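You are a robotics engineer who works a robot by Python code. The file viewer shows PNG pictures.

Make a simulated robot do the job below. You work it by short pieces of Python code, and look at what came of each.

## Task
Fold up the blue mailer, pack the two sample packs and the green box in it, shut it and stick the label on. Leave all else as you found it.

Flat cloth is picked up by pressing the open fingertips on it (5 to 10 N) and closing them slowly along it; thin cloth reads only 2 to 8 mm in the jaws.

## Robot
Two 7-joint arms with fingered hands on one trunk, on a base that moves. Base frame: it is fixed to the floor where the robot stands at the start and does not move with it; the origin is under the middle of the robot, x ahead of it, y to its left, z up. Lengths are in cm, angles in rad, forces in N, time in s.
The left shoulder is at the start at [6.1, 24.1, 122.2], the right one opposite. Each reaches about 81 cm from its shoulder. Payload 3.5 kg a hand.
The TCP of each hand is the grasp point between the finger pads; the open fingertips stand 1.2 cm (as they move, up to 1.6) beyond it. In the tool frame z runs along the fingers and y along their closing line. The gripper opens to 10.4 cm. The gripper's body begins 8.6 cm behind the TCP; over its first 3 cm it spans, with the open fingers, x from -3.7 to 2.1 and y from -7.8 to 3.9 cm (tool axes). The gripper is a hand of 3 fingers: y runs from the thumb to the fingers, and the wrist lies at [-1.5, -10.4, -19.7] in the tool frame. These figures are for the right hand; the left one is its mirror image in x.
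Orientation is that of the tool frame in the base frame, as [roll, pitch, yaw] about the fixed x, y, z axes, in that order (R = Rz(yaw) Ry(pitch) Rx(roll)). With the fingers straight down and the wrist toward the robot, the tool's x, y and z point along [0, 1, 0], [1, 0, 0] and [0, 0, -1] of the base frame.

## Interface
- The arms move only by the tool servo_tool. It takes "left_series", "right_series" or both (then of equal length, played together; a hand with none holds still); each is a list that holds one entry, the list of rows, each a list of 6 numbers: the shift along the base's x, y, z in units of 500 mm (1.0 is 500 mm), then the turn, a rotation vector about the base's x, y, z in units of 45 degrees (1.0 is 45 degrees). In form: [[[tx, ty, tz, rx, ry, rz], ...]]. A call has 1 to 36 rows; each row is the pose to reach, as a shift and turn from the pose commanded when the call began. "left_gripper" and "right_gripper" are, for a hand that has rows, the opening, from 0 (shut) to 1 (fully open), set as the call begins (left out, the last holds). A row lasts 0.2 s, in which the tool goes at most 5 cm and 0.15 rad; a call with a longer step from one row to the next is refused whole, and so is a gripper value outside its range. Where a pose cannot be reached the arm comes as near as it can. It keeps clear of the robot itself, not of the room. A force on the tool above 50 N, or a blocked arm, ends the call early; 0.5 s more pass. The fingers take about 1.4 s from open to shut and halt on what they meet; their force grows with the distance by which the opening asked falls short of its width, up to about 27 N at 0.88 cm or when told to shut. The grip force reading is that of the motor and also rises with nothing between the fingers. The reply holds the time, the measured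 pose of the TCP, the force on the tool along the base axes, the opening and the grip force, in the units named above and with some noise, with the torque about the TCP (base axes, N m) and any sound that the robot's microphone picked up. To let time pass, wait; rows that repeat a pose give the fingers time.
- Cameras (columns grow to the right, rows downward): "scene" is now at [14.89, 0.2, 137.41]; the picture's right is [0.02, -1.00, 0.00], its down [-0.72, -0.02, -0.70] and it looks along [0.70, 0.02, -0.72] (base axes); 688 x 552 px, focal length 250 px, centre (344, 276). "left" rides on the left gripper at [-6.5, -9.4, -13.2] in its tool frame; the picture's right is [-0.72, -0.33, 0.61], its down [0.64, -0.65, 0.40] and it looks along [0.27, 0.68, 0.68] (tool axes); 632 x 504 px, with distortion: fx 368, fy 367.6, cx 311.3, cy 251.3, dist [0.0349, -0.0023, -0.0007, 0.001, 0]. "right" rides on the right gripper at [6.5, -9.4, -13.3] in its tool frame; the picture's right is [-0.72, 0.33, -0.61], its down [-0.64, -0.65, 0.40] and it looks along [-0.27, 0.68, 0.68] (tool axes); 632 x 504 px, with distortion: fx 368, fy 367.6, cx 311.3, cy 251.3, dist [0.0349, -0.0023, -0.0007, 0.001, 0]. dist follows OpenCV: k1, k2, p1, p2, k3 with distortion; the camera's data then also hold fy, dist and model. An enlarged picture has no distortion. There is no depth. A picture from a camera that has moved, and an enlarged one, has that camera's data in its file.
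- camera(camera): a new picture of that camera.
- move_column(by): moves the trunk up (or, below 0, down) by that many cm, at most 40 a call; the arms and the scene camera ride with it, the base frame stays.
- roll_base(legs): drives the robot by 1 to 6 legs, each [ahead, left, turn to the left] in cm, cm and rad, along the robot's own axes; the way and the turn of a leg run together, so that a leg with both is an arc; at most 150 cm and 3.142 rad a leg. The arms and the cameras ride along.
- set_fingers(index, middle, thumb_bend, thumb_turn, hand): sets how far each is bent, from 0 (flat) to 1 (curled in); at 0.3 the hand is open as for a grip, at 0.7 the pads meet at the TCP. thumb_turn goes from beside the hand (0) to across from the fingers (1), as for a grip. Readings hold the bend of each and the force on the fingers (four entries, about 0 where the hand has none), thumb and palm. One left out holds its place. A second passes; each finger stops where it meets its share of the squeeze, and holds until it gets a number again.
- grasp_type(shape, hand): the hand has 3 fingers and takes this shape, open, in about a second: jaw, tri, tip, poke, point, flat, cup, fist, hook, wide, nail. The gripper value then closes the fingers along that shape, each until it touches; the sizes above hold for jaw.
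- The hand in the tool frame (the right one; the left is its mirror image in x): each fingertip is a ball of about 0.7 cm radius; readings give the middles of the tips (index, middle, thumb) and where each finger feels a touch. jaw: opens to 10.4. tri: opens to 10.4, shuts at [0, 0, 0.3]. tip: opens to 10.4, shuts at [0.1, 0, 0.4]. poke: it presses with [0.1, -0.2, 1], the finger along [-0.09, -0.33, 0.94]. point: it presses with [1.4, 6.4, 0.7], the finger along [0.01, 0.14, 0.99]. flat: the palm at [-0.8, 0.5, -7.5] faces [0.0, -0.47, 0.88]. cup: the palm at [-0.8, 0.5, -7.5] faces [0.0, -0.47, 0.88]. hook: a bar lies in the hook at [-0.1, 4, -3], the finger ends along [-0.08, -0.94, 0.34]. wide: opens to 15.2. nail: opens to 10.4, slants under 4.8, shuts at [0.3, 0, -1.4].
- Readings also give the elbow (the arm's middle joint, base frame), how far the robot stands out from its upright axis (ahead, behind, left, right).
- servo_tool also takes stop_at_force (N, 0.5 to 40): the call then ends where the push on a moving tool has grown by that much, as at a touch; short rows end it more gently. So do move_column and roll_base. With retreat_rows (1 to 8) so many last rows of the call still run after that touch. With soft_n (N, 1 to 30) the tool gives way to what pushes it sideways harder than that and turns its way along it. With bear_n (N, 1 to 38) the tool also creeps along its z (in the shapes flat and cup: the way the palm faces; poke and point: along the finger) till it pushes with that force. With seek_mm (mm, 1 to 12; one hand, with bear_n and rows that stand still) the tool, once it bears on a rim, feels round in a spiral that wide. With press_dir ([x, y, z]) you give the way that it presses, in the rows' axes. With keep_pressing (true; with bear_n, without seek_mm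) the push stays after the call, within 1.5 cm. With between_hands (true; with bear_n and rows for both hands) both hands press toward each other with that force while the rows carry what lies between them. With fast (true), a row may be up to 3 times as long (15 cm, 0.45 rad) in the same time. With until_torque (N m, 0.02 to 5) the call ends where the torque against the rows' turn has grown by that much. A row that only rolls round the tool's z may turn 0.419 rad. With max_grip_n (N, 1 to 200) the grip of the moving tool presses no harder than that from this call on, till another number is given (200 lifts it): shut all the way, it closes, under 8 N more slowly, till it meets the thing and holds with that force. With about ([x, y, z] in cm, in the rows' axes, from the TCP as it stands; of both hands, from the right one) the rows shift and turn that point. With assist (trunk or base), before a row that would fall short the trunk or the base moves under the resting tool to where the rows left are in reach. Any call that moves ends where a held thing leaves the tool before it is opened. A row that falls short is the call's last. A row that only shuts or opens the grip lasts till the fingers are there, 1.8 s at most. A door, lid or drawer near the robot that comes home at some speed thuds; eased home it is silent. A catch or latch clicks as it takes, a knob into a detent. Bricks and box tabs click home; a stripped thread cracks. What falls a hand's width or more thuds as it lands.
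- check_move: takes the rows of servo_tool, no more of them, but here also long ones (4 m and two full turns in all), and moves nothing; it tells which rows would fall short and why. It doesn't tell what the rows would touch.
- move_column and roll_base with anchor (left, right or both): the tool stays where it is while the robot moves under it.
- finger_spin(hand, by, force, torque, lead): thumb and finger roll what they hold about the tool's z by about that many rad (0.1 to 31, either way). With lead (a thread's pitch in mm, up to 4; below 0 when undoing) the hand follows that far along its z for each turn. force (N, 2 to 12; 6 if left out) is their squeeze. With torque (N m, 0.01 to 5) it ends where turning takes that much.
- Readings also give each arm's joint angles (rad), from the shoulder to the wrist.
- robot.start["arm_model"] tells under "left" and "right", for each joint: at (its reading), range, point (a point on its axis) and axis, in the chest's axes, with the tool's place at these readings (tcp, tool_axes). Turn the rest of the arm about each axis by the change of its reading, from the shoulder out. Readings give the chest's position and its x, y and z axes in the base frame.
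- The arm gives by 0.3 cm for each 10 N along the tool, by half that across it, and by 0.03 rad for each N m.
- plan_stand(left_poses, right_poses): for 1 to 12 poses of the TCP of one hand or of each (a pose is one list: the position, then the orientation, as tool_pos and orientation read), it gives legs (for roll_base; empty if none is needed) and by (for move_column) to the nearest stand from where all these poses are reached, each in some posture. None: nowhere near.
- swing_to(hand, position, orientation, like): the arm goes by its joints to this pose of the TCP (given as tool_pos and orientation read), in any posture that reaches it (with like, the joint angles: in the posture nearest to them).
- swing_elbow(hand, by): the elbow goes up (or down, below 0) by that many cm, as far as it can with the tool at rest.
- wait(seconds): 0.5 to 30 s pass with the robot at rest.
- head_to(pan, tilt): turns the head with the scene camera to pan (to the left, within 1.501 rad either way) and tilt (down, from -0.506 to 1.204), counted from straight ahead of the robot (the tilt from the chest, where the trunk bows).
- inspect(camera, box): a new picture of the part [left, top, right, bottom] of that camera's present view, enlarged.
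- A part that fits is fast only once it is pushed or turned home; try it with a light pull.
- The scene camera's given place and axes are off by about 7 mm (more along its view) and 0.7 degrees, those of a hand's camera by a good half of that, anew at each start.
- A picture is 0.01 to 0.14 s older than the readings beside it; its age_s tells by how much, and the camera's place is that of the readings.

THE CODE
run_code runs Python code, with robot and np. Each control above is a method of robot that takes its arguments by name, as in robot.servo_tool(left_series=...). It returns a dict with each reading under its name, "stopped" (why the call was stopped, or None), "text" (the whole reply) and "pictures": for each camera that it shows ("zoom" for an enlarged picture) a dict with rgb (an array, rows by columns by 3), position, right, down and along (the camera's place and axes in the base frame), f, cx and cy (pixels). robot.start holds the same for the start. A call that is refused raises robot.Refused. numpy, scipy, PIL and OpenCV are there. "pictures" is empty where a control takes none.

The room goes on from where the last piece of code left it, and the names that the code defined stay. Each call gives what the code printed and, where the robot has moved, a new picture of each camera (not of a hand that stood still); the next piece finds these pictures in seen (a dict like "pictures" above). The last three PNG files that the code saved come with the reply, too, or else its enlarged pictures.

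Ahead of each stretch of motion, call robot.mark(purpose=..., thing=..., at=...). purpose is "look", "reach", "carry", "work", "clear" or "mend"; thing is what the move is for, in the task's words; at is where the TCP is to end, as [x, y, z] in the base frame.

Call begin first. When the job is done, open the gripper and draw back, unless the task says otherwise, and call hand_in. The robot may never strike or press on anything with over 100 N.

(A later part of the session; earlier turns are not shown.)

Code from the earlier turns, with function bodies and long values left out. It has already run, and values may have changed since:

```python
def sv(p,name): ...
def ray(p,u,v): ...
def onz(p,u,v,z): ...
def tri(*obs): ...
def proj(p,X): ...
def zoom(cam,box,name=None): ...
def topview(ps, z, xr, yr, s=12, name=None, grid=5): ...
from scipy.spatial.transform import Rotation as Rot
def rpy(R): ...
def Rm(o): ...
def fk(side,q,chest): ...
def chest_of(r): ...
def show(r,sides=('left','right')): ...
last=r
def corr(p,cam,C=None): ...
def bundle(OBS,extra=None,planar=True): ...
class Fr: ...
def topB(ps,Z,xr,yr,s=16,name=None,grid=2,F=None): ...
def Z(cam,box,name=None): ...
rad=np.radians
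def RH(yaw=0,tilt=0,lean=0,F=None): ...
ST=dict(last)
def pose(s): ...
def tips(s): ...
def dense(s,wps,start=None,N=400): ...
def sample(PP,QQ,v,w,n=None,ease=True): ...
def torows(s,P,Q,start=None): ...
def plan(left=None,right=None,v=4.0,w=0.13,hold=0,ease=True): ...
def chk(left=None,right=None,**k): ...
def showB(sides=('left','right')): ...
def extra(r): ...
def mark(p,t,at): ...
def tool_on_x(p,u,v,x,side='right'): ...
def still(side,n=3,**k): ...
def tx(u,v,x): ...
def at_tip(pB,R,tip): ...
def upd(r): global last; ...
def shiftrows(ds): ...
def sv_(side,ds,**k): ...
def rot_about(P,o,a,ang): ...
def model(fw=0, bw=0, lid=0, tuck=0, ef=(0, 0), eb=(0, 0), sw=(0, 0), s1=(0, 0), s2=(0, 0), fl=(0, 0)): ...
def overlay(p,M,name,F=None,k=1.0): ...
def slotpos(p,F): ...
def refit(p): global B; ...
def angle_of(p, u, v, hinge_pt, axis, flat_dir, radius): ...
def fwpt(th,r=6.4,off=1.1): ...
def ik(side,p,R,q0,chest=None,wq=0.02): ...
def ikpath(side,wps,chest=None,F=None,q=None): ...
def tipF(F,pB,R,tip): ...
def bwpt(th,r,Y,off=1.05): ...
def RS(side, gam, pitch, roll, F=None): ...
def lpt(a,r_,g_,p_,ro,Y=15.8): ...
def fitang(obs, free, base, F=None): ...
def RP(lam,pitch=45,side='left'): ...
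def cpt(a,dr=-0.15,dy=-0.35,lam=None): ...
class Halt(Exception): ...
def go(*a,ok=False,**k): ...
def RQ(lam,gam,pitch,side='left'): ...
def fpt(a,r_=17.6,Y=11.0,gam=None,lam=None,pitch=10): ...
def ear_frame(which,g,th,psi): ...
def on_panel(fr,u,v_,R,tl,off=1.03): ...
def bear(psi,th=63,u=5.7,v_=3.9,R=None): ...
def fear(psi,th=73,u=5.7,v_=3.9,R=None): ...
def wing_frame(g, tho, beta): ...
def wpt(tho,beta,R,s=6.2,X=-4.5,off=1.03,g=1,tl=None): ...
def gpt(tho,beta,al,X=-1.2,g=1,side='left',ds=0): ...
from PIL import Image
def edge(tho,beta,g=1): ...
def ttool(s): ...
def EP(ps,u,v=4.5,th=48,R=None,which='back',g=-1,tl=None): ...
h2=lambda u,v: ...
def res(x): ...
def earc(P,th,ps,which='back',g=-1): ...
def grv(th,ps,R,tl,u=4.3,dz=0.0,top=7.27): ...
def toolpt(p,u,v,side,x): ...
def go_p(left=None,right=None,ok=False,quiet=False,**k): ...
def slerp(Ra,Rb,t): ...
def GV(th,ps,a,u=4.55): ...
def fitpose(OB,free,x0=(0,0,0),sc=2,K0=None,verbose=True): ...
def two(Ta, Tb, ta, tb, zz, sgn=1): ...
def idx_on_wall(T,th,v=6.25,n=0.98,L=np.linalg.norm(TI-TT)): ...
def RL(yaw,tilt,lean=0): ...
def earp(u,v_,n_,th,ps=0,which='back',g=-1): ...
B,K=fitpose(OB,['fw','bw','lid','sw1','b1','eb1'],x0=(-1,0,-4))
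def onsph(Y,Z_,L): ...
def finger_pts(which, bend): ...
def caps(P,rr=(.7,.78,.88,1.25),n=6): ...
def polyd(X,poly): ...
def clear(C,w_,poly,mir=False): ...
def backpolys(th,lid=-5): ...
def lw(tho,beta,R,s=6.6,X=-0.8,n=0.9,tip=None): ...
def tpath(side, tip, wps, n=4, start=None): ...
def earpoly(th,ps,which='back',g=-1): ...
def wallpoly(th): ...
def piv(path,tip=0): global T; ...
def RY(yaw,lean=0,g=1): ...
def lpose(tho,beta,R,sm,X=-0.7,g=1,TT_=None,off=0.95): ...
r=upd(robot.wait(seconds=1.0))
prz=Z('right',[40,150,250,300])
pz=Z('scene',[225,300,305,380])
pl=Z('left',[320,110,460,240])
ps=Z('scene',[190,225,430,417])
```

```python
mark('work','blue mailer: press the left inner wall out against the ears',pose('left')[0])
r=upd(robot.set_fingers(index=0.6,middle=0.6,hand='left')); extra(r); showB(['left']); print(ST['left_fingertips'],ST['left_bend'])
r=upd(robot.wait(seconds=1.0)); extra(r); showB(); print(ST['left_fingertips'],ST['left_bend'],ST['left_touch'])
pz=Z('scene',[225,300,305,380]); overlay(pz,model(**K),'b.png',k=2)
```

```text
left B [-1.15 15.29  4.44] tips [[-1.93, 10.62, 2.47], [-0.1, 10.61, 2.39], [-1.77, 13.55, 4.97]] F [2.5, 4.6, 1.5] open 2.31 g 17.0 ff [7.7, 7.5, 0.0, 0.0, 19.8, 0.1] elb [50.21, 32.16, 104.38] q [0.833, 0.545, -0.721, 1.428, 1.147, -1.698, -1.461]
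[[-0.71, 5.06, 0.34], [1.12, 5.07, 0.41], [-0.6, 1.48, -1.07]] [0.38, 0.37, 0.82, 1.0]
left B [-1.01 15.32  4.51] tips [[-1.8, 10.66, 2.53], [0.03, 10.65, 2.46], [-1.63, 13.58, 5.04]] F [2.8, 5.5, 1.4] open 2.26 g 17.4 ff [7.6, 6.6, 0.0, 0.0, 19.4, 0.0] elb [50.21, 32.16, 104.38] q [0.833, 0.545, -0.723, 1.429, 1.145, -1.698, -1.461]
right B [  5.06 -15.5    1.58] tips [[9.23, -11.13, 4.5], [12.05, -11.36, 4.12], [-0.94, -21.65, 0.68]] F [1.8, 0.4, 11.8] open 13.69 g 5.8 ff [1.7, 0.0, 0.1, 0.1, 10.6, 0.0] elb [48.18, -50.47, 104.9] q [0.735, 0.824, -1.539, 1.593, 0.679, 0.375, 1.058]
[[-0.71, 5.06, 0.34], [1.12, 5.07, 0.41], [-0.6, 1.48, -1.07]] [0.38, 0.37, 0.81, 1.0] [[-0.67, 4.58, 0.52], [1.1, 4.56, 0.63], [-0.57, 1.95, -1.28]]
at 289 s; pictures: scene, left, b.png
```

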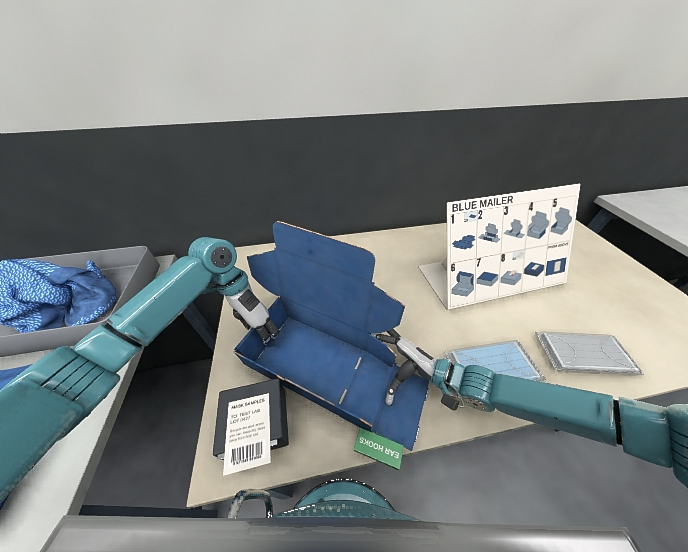

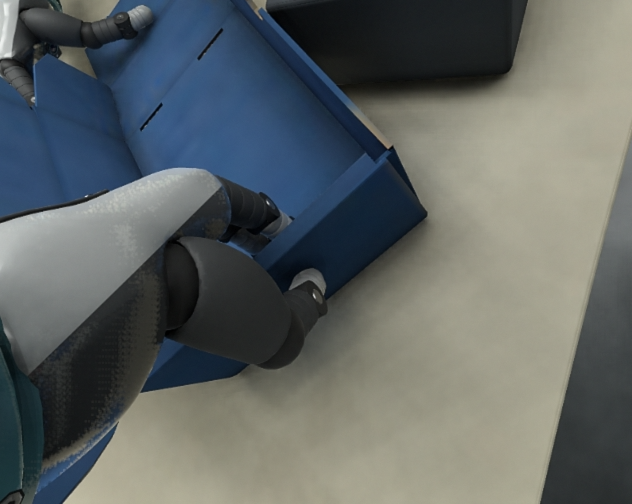

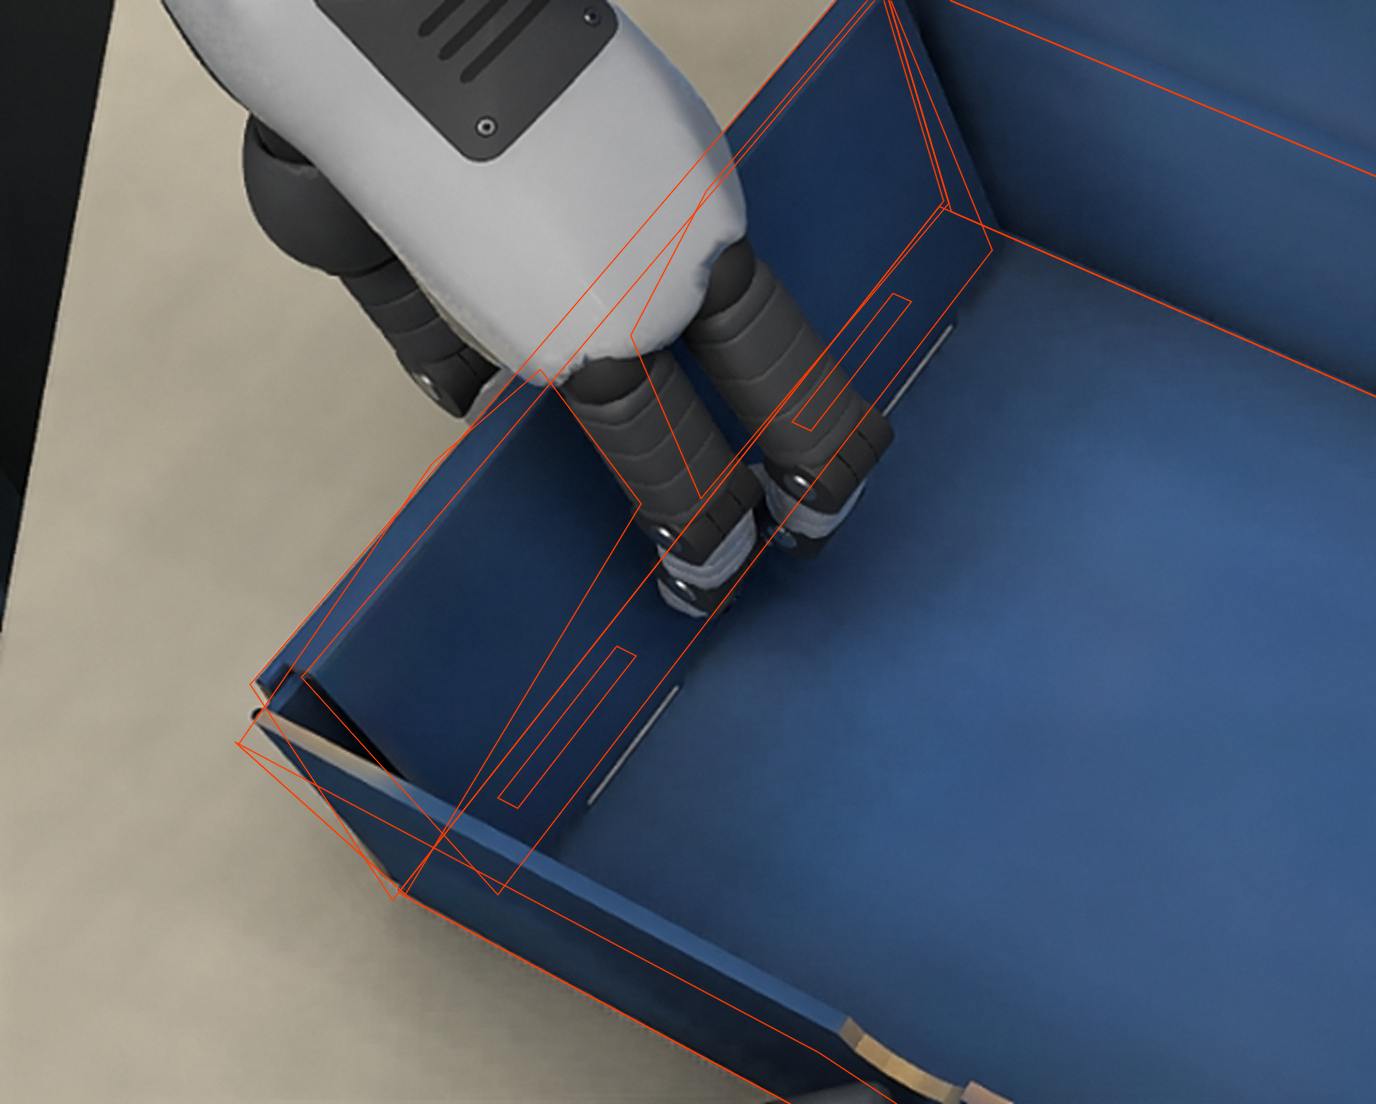

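```python
tl=ttool('left'); th_=B.b(tips('left')[2]); Rr=pose('left')[1]
def rockX(R,a): return B.R@Rot.from_euler('x',rad(a)).as_matrix()@B.R.T@R
L=[at_tip(th_+[0,dy,0],rockX(Rr,-a),tl[2]) for a,dy in((1.5,.1),(3,.2),(4.5,.3),(6,.35),(6,.35),(6,.35),(6,.35),(6,.35))]
print(B.b(L[-1][0]+L[-1][1]@tl[0]))
r=go_p(left=L,ok=True); print(ST['left_fingertips'],ST['left_bend'],ST['left_wrist_torque'])
pz=Z('scene',[225,300,305,380]); overlay(pz,model(**K),'b.png',k=2)
prz=Z('right',[40,150,250,300]); Image.fromarray(prz['rgb']).resize((1264,1008),Image.BICUBIC).save('a.png')
```

```text
[-1.8  10.77  2.85]
  > left joints allow a turn about the tool's z of: [1.92, -2.967]
left B [-1.01 15.61  4.22] tips [[-1.81, 10.89, 2.78], [-0.14, 10.83, 2.79], [-1.94, 13.57, 5.19]] F [2.3, 1.8, 1.1] open 2.11 g 15.0 ff [8.0, 5.9, 0.1, 0.0, 15.6, 0.0] elb [50.07, 31.95, 104.79] q [0.833, 0.545, -0.682, 1.347, 1.225, -1.695, -1.541]
[[-0.72, 4.94, 0.3], [0.95, 4.97, 0.28], [-0.9, 1.78, -1.42]] [0.38, 0.37, 0.9, 0.85] [-0.38, 0.35, -0.2]
at 290 s; pictures: scene, left, b.png, a.png
```

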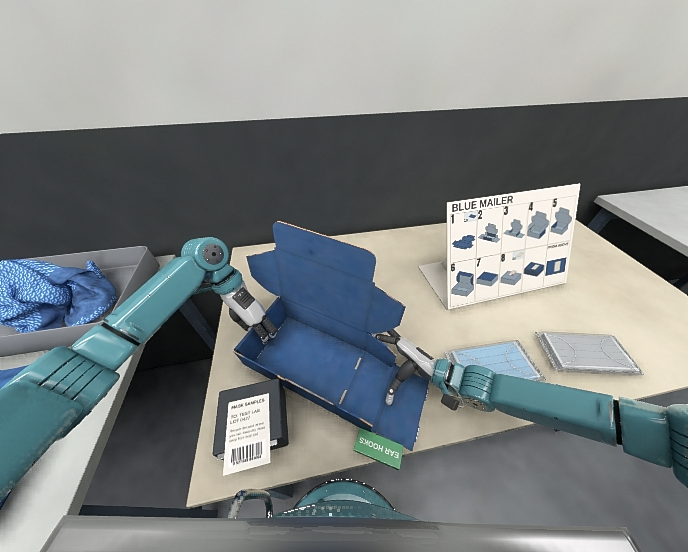

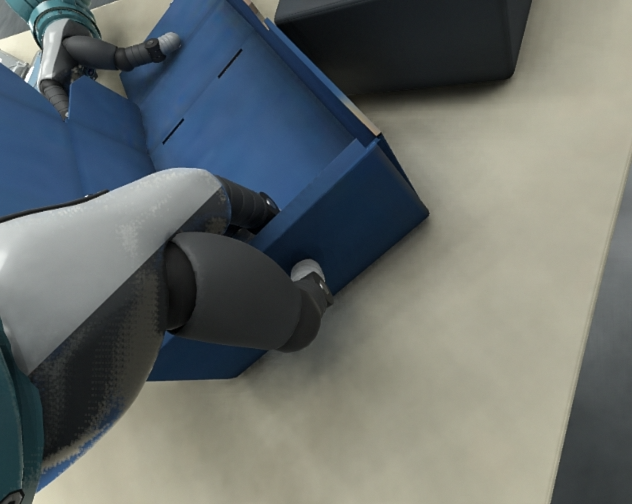

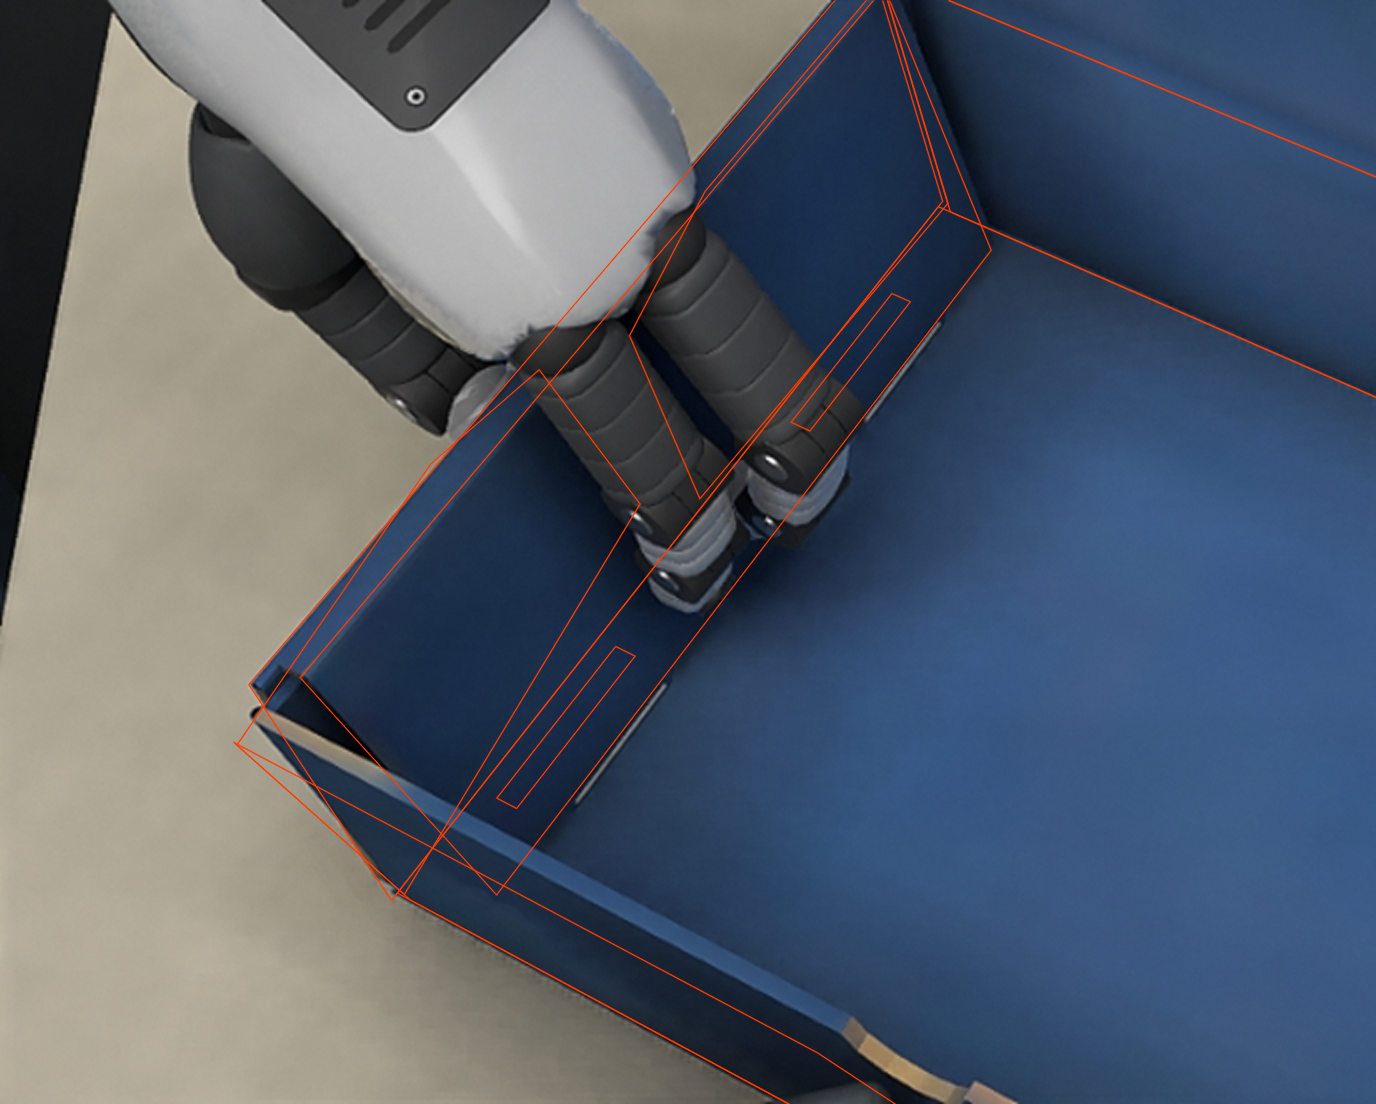

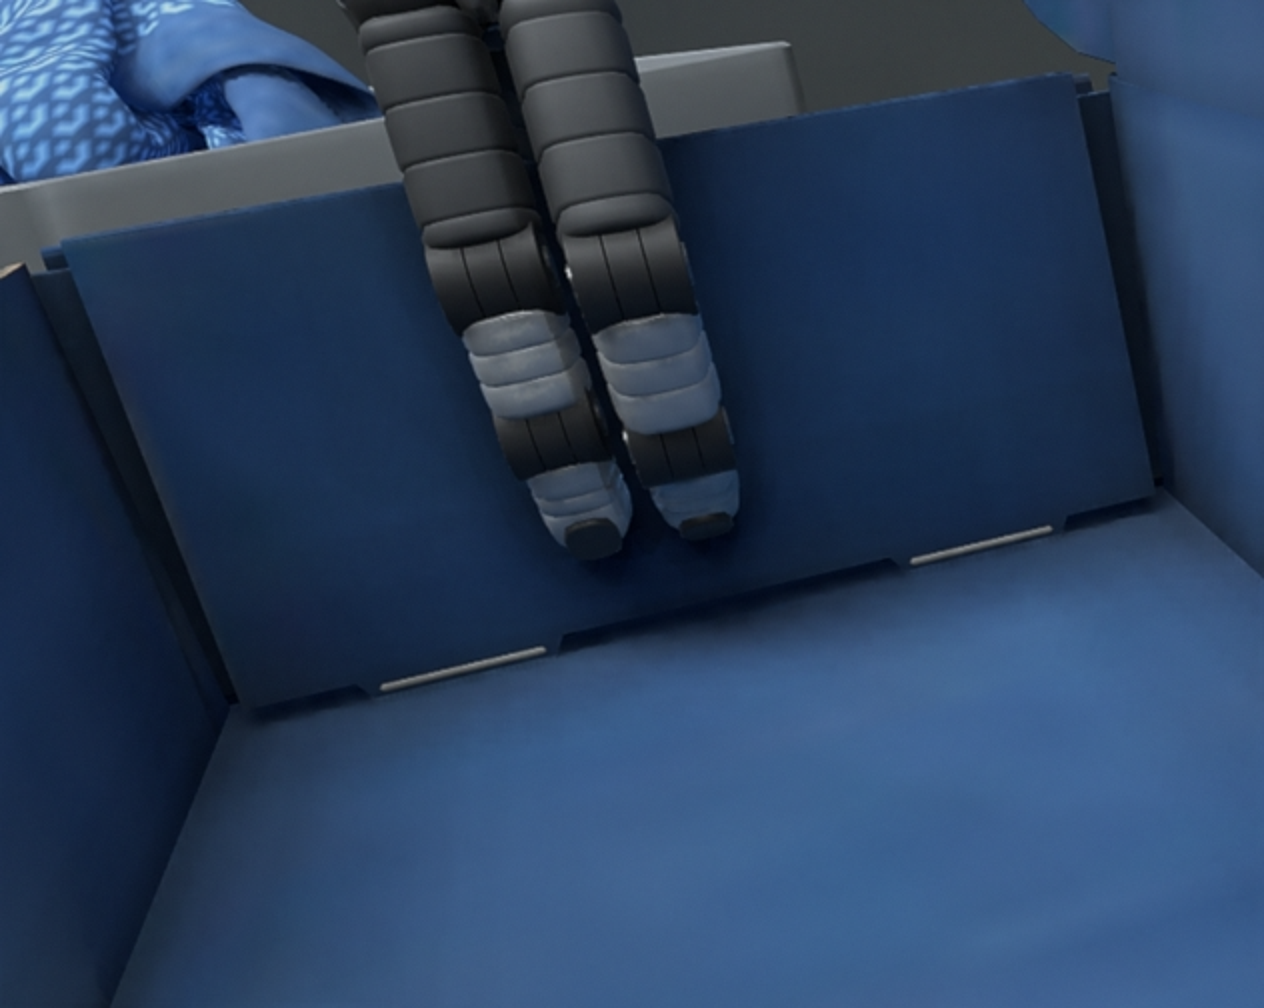

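```python
r=still('right',3,bear_n=18,press_dir=[0,0,-1],keep_pressing=True)
r=sv_('left',[[0,.2,0],[0,.4,0],[0,.6,0],[0,.8,0],[0,1.0,0],[0,1.1,0],[0,1.1,0]],stop_at_force=13); print(ST['left_fingertips'],ST['left_bend']); showB(['right'])
pz=Z('scene',[225,300,305,380]); overlay(pz,model(**K),'b.png',k=2)
prz=Z('right',[40,150,250,300]); Image.fromarray(prz['rgb']).resize((1264,1008),Image.BICUBIC).save('a.png')
```

```text
STOPPED stopped in row 3 (right hand): the held thing left the tool; the commanded pose is now the measured one
  > right joints allow a turn about the tool's z of: [3.316, -6.283]
  > stopped in row 3 (right hand): the held thing left the tool; the commanded pose is now the measured one
right B [  4.99 -15.46   1.54] tips [[9.52, -10.87, 4.33], [12.04, -11.27, 3.83], [-0.92, -21.75, 0.7]] F [0.6, -0.8, 5.4] open 13.99 g 3.7 ff [0.4, 0.1, 0.0, 0.0, 6.3, 0.1] elb [48.47, -50.59, 105.31] q [0.756, 0.826, -1.559, 1.597, 0.679, 0.358, 1.089]
  > left joints allow a turn about the tool's z of: [1.92, -3.142]
left B [-1.04 16.42  4.34] tips [[-1.79, 11.9, 3.06], [-0.12, 11.94, 2.9], [-2.27, 13.67, 5.74]] F [-2.1, -4.2, 0.1] open 1.81 g 13.5 ff [8.9, 7.0, 0.0, 0.0, 11.1, 0.0] elb [50.4, 32.19, 104.7] q [0.848, 0.546, -0.677, 1.302, 1.241, -1.703, -1.585]
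touch [[-0.73, 4.34, 0.39], [1.0, 4.27, 0.46], [-1.05, 2.86, -2.06]]
[[-0.64, 4.71, 0.26], [1.03, 4.66, 0.43], [-1.18, 2.41, -1.97]] [0.39, 0.39, 0.87, 0.76]
right B [  5.02 -15.5    1.61] tips [[9.88, -10.78, 4.78], [12.07, -11.34, 3.93], [-0.84, -21.55, 0.82]] F [1.1, 1.2, 6.5] open 14.14 g 4.0 ff [0.0, 0.0, 0.0, 0.0, 6.6, 0.0] elb [48.76, -50.58, 105.04] q [0.75, 0.824, -1.553, 1.595, 0.681, 0.361, 1.086]
at 293 s; pictures: scene, right, left, b.png, a.png
```

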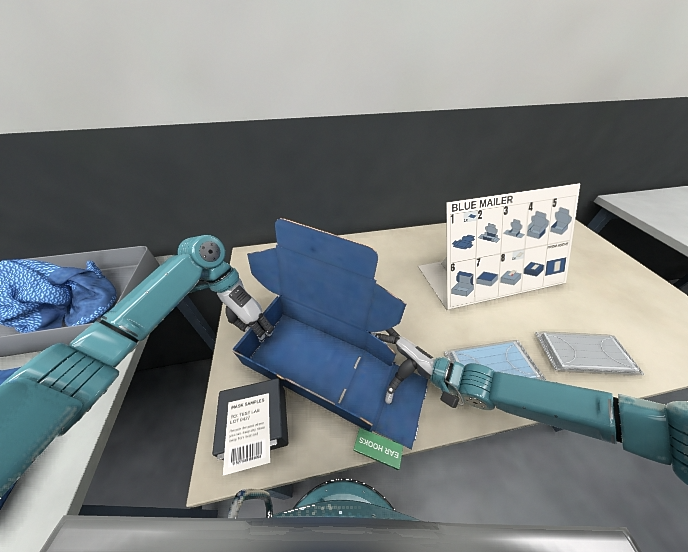

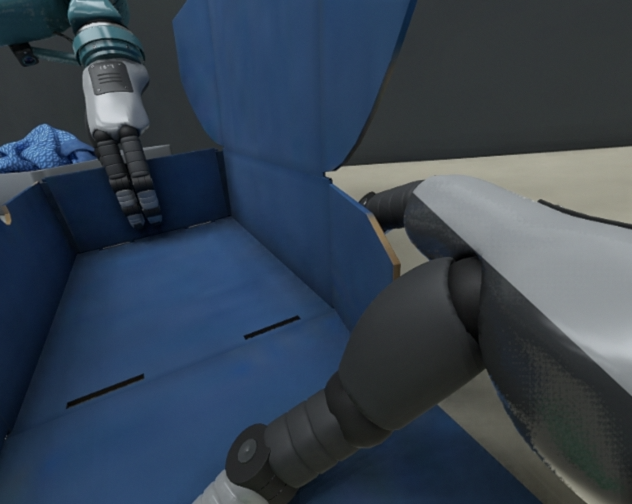

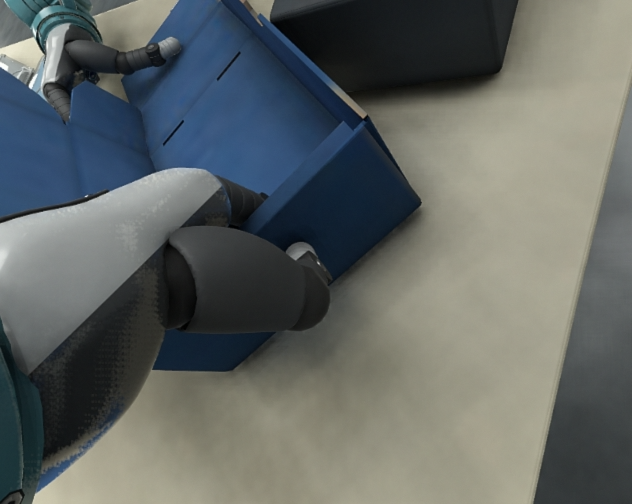

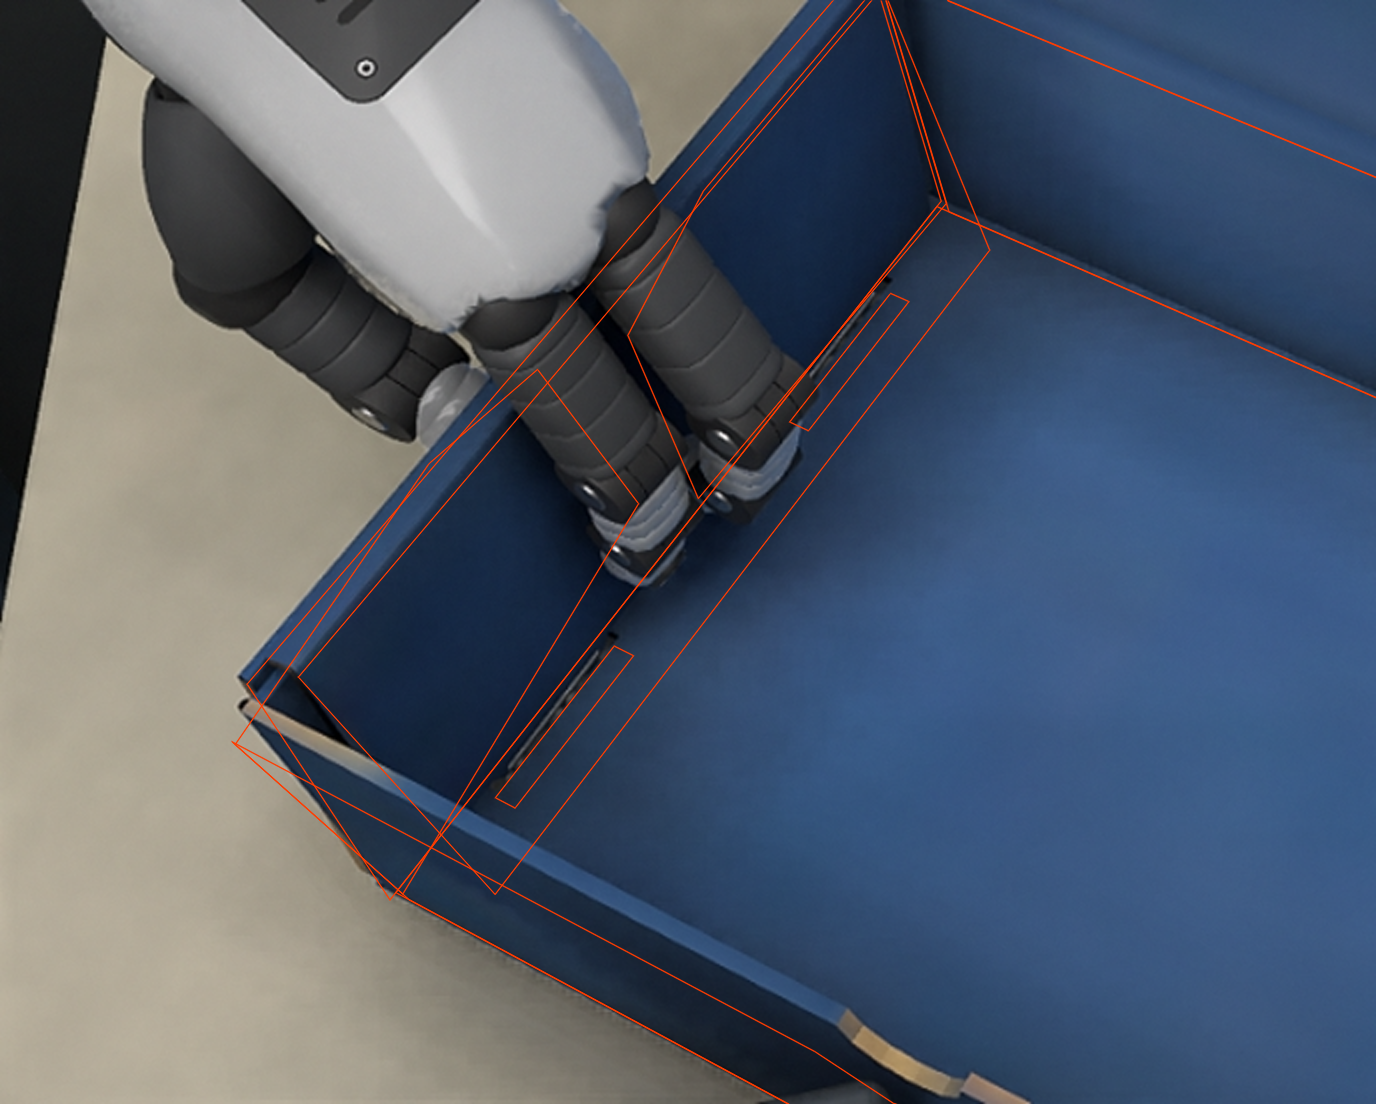

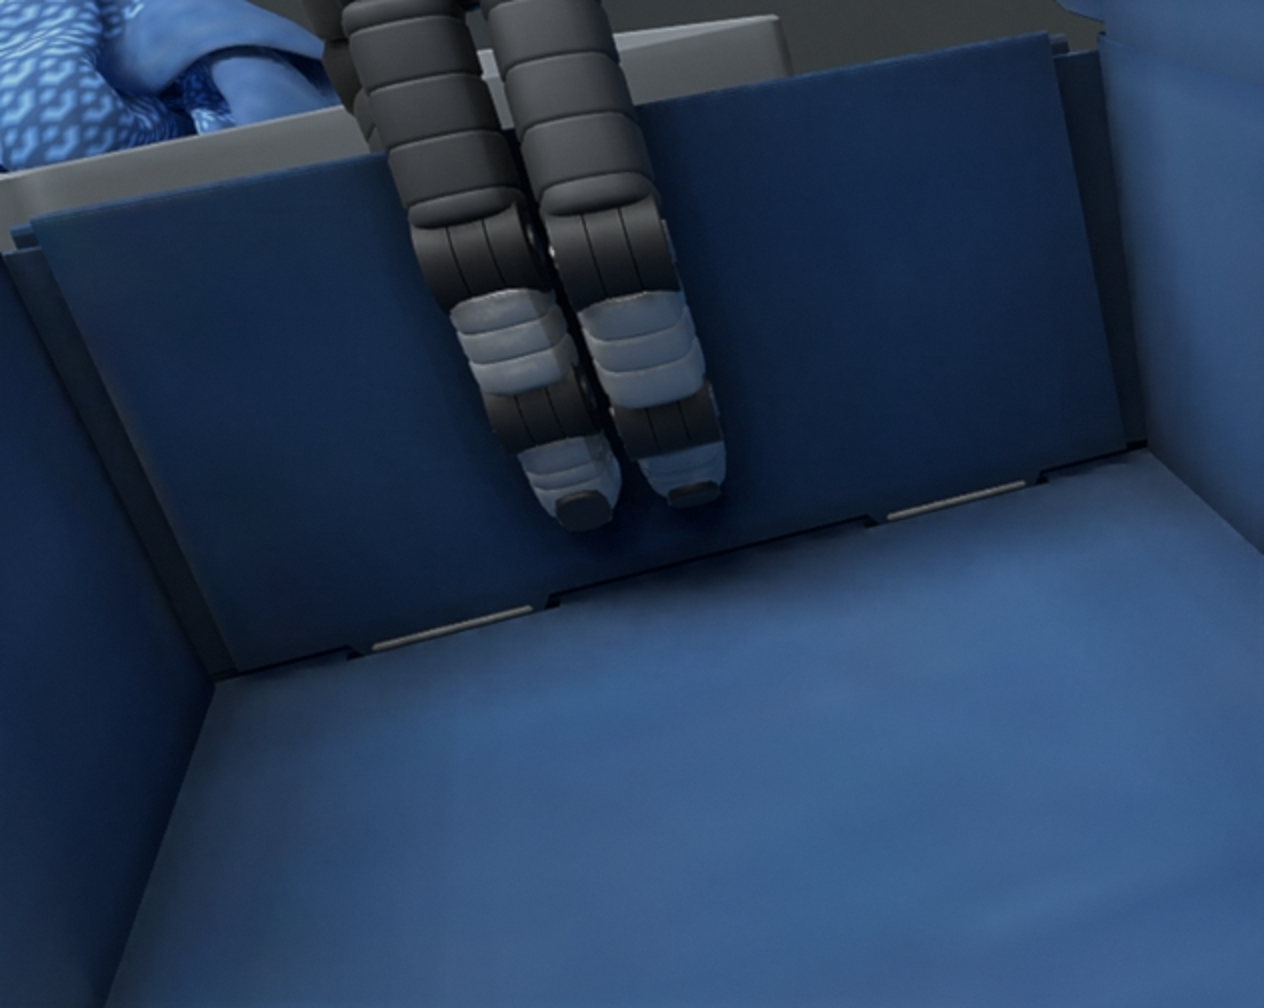

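```python
mark('work','blue mailer: press the left wall down till the tabs click',pose('left')[0]-[0,0,1])
r=sv_('left',[[0,-.05,-.2],[0,-.1,-.45],[0,-.15,-.7],[0,-.2,-.95],[0,-.2,-1.2],[0,-.2,-1.4],[0,-.2,-1.4]],stop_at_force=30); print(ST['left_fingertips'],ST['left_bend']); showB(['right'])
pz=Z('scene',[225,300,305,380]); Image.fromarray(pz['rgb']).resize((1376,1104),Image.BICUBIC).save('b.png')
prz=Z('right',[40,140,250,290]); Image.fromarray(prz['rgb']).resize((1264,1008),Image.BICUBIC).save('a.png')
```

```text
> left joints allow a turn about the tool's z of: [1.92, -2.967]
left B [-1.07 16.55  3.34] tips [[-1.82, 12.01, 2.11], [-0.25, 12.07, 2.1], [-2.4, 13.91, 4.84]] F [0.6, 2.8, 11.1] open 1.8 g 17.3 ff [9.1, 6.8, 0.0, 0.0, 18.6, 0.0] elb [50.43, 32.02, 104.56] q [0.84, 0.538, -0.677, 1.271, 1.241, -1.684, -1.614]
touch [[-0.71, 4.25, 0.45], [1.0, 4.2, 0.45], [-1.22, 2.85, -1.98]]
[[-0.64, 4.71, 0.26], [0.93, 4.62, 0.29], [-1.27, 2.3, -2.02]] [0.4, 0.4, 0.91, 0.76]
right B [  5.01 -15.48   1.62] tips [[9.87, -10.76, 4.79], [12.06, -11.31, 3.95], [-0.79, -21.5, 0.75]] F [1.5, 0.9, 7.5] open 14.16 g 3.5 ff [0.0, 0.0, 0.1, 0.0, 6.8, 0.0] elb [48.3, -50.65, 105.38] q [0.752, 0.824, -1.555, 1.593, 0.679, 0.363, 1.087]
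at 295 s; pictures: scene, left, b.png, a.png
```

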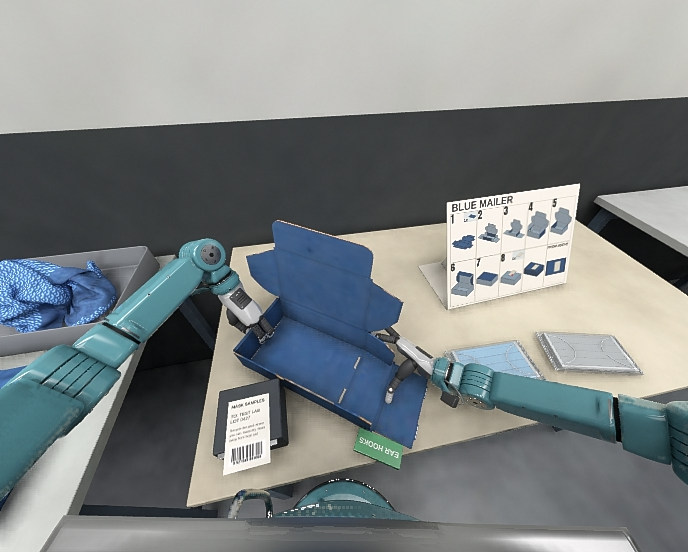

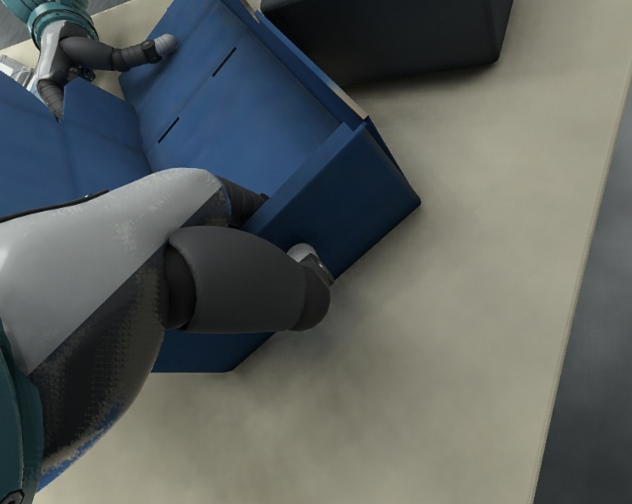

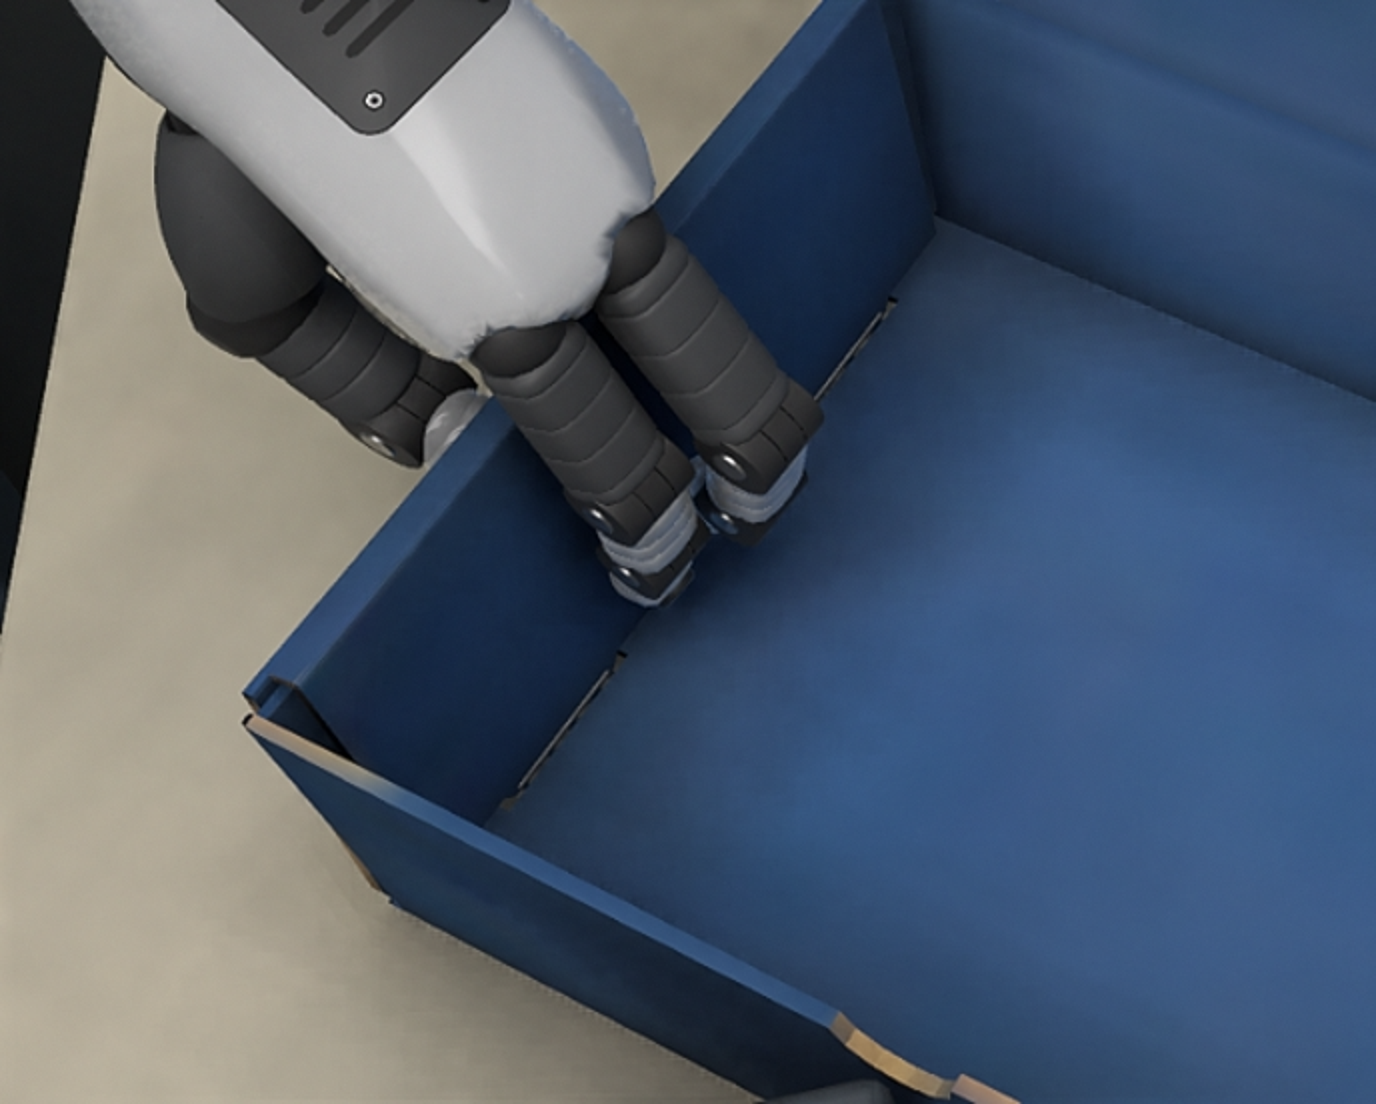

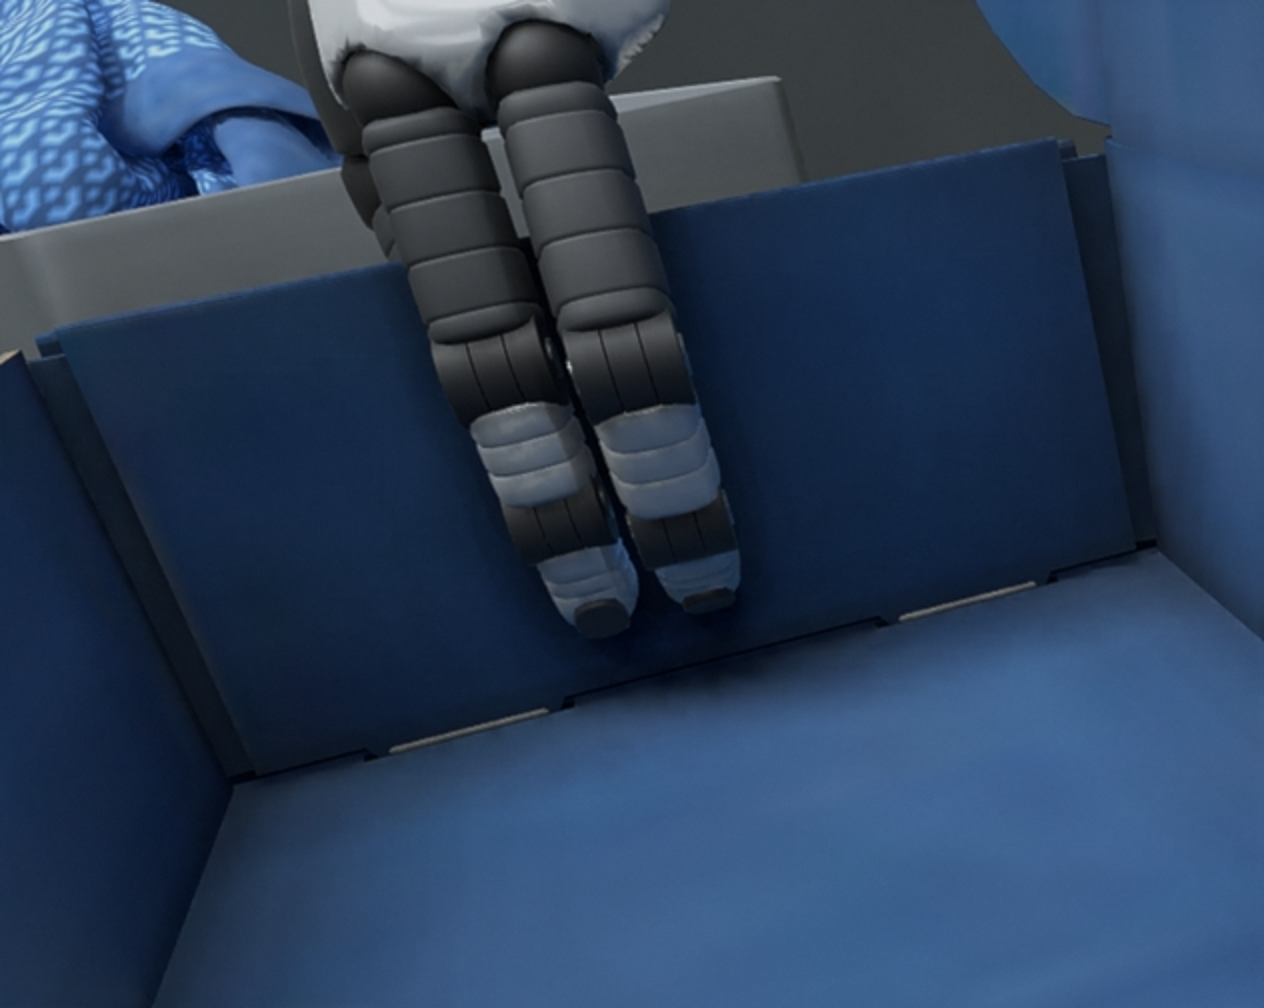

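```python
print([l for l in last['text'].split('\n') if 'sound' in l or 'click' in l or 'hear' in l])
tl=ttool('left'); th_=B.b(tips('left')[2]); Rr=pose('left')[1]
L=[at_tip(th_+[0,dy,dz],rockX(Rr,a),tl[2]) for a,dy,dz in((1,-.07,-.15),(2,-.15,-.3),(3,-.22,-.45),(4,-.3,-.6),(5,-.35,-.7),(5,-.35,-.7),(5,-.35,-.7))]
r=go_p(left=L,ok=True,stop_at_force=24); print(ST['left_fingertips'],ST['left_bend']); print([l for l in last['text'].split('\n') if 'sound' in l or 'click' in l or 'hear' in l])
prz=Z('right',[40,140,250,290]); Image.fromarray(prz['rgb']).resize((1264,1008),Image.BICUBIC).save('a.png')
```

```text
[]
  > left joints allow a turn about the tool's z of: [1.92, -2.793]
left B [-1.05 16.32  3.35] tips [[-1.87, 12.06, 1.8], [-0.23, 11.93, 1.81], [-2.32, 13.82, 4.62]] F [1.6, 6.5, 24.1] open 1.81 g 21.9 ff [10.5, 7.8, 0.1, 0.1, 24.9, 0.0] elb [50.14, 31.82, 104.74] q [0.838, 0.539, -0.703, 1.326, 1.185, -1.679, -1.56]
[[-0.71, 4.54, 0.33], [0.93, 4.62, 0.29], [-1.22, 2.09, -1.91]] [0.41, 0.41, 0.93, 0.76]
[]
at 296 s; pictures: scene, left, a.png
```

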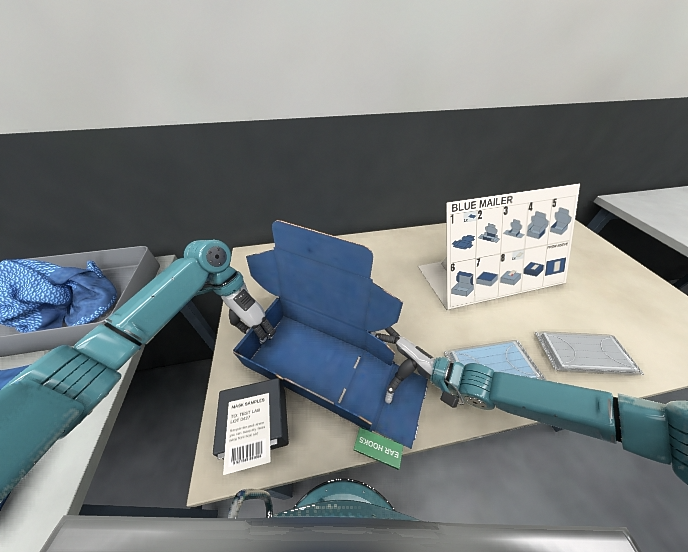

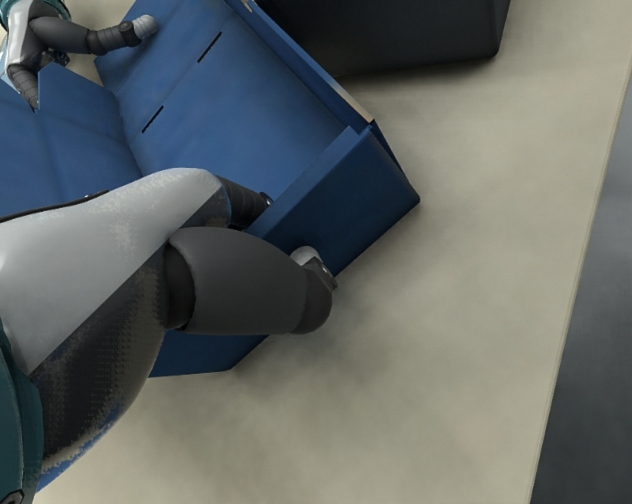

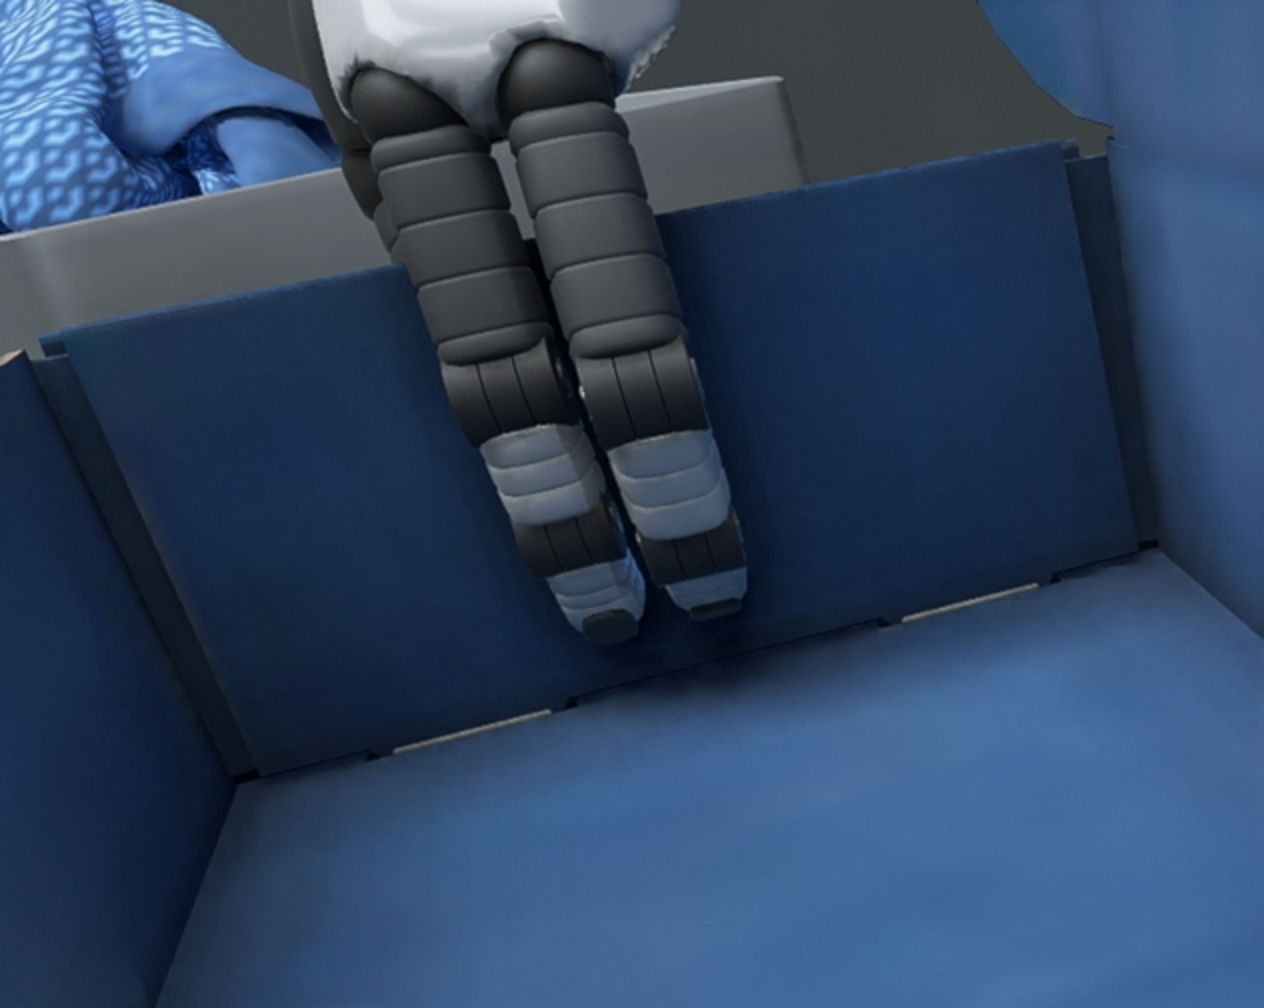

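```python
print(last['text'])
pz=Z('scene',[248,330,284,362]); Image.fromarray(pz['rgb']).resize((1376,1104),Image.BICUBIC).save('b.png')
prz=Z('right',[60,205,165,289]); Image.fromarray(prz['rgb']).resize((1264,1008),Image.BICUBIC).save('a.png')
pl=Z('left',[310,90,415,174]); Image.fromarray(pl['rgb']).resize((1264,1008),Image.BICUBIC).save('c.png')
```

```text
clock: 296.4
left_tool_pos: [73.55, 19.83, 83.65]
left_orientation: [-2.865, 0.004, -0.409]
left_contact_force: [1.6, 6.5, 24.1]
left_mean force: [2.81, 6.41, 23.75]
left_wrist_torque: [-1.21, 0.83, -0.35]
left_opening: 1.81
left_gripper_force: 21.9
left_shape: fingers
left_bend: [0.41, 0.41, 0.93, 0.76]
left_finger forces: [10.5, 7.8, 0.1, 0.1, 24.9, 0.0]
left_fingertips: [[-0.71, 4.54, 0.33], [0.93, 4.62, 0.29], [-1.22, 2.09, -1.91]]
left_touch: [[-0.73, 4.24, 0.39], [0.97, 4.05, 0.39], [-1.24, 2.6, -2.0]]
left_joint angles: [0.838, 0.539, -0.703, 1.326, 1.185, -1.679, -1.56]
left_elbow: [50.14, 31.82, 104.74]
right_tool_pos: [67.19, -11.92, 81.93]
right_orientation: [2.62, -0.916, 2.352]
right_contact_force: [2.3, -0.2, 6.9]
right_mean force: [1.35, 0.79, 6.84]
right_wrist_torque: [-0.25, 0.55, -0.01]
right_opening: 14.12
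right_gripper_force: 3.6
right_shape: fingers
right_bend: [0.19, 0.16, 0.0, 1.0]
right_finger forces: [0.1, 0.0, 0.0, 0.0, 6.7, 0.1]
right_fingertips: [[0.93, 7.42, -0.35], [-1.1, 8.35, -1.26], [1.11, -8.21, -1.4]]
right_touch: [-, -, [0.66, -9.01, -1.28]]
right_joint angles: [0.754, 0.824, -1.557, 1.593, 0.679, 0.363, 1.089]
right_elbow: [48.3, -50.65, 105.38]
left joints allow a turn about the tool's z of: [1.92, -2.793]
trunk travel left (down, up): [-32.8, 42.6]
robot x, y, heading: [26.98, -7.4, 0.055]
stands out: [56.7, 24.0, 45.6, 50.8]
chest position: [30.49, -7.07, 123.44]
chest axes: [[0.9933, 0.0492, -0.1049], [-0.0494, 0.9988, -0.0001], [0.1047, 0.0053, 0.9945]]
head pan, tilt: [0.023, 0.801]
at 296 s; pictures: b.png, a.png, c.png
```

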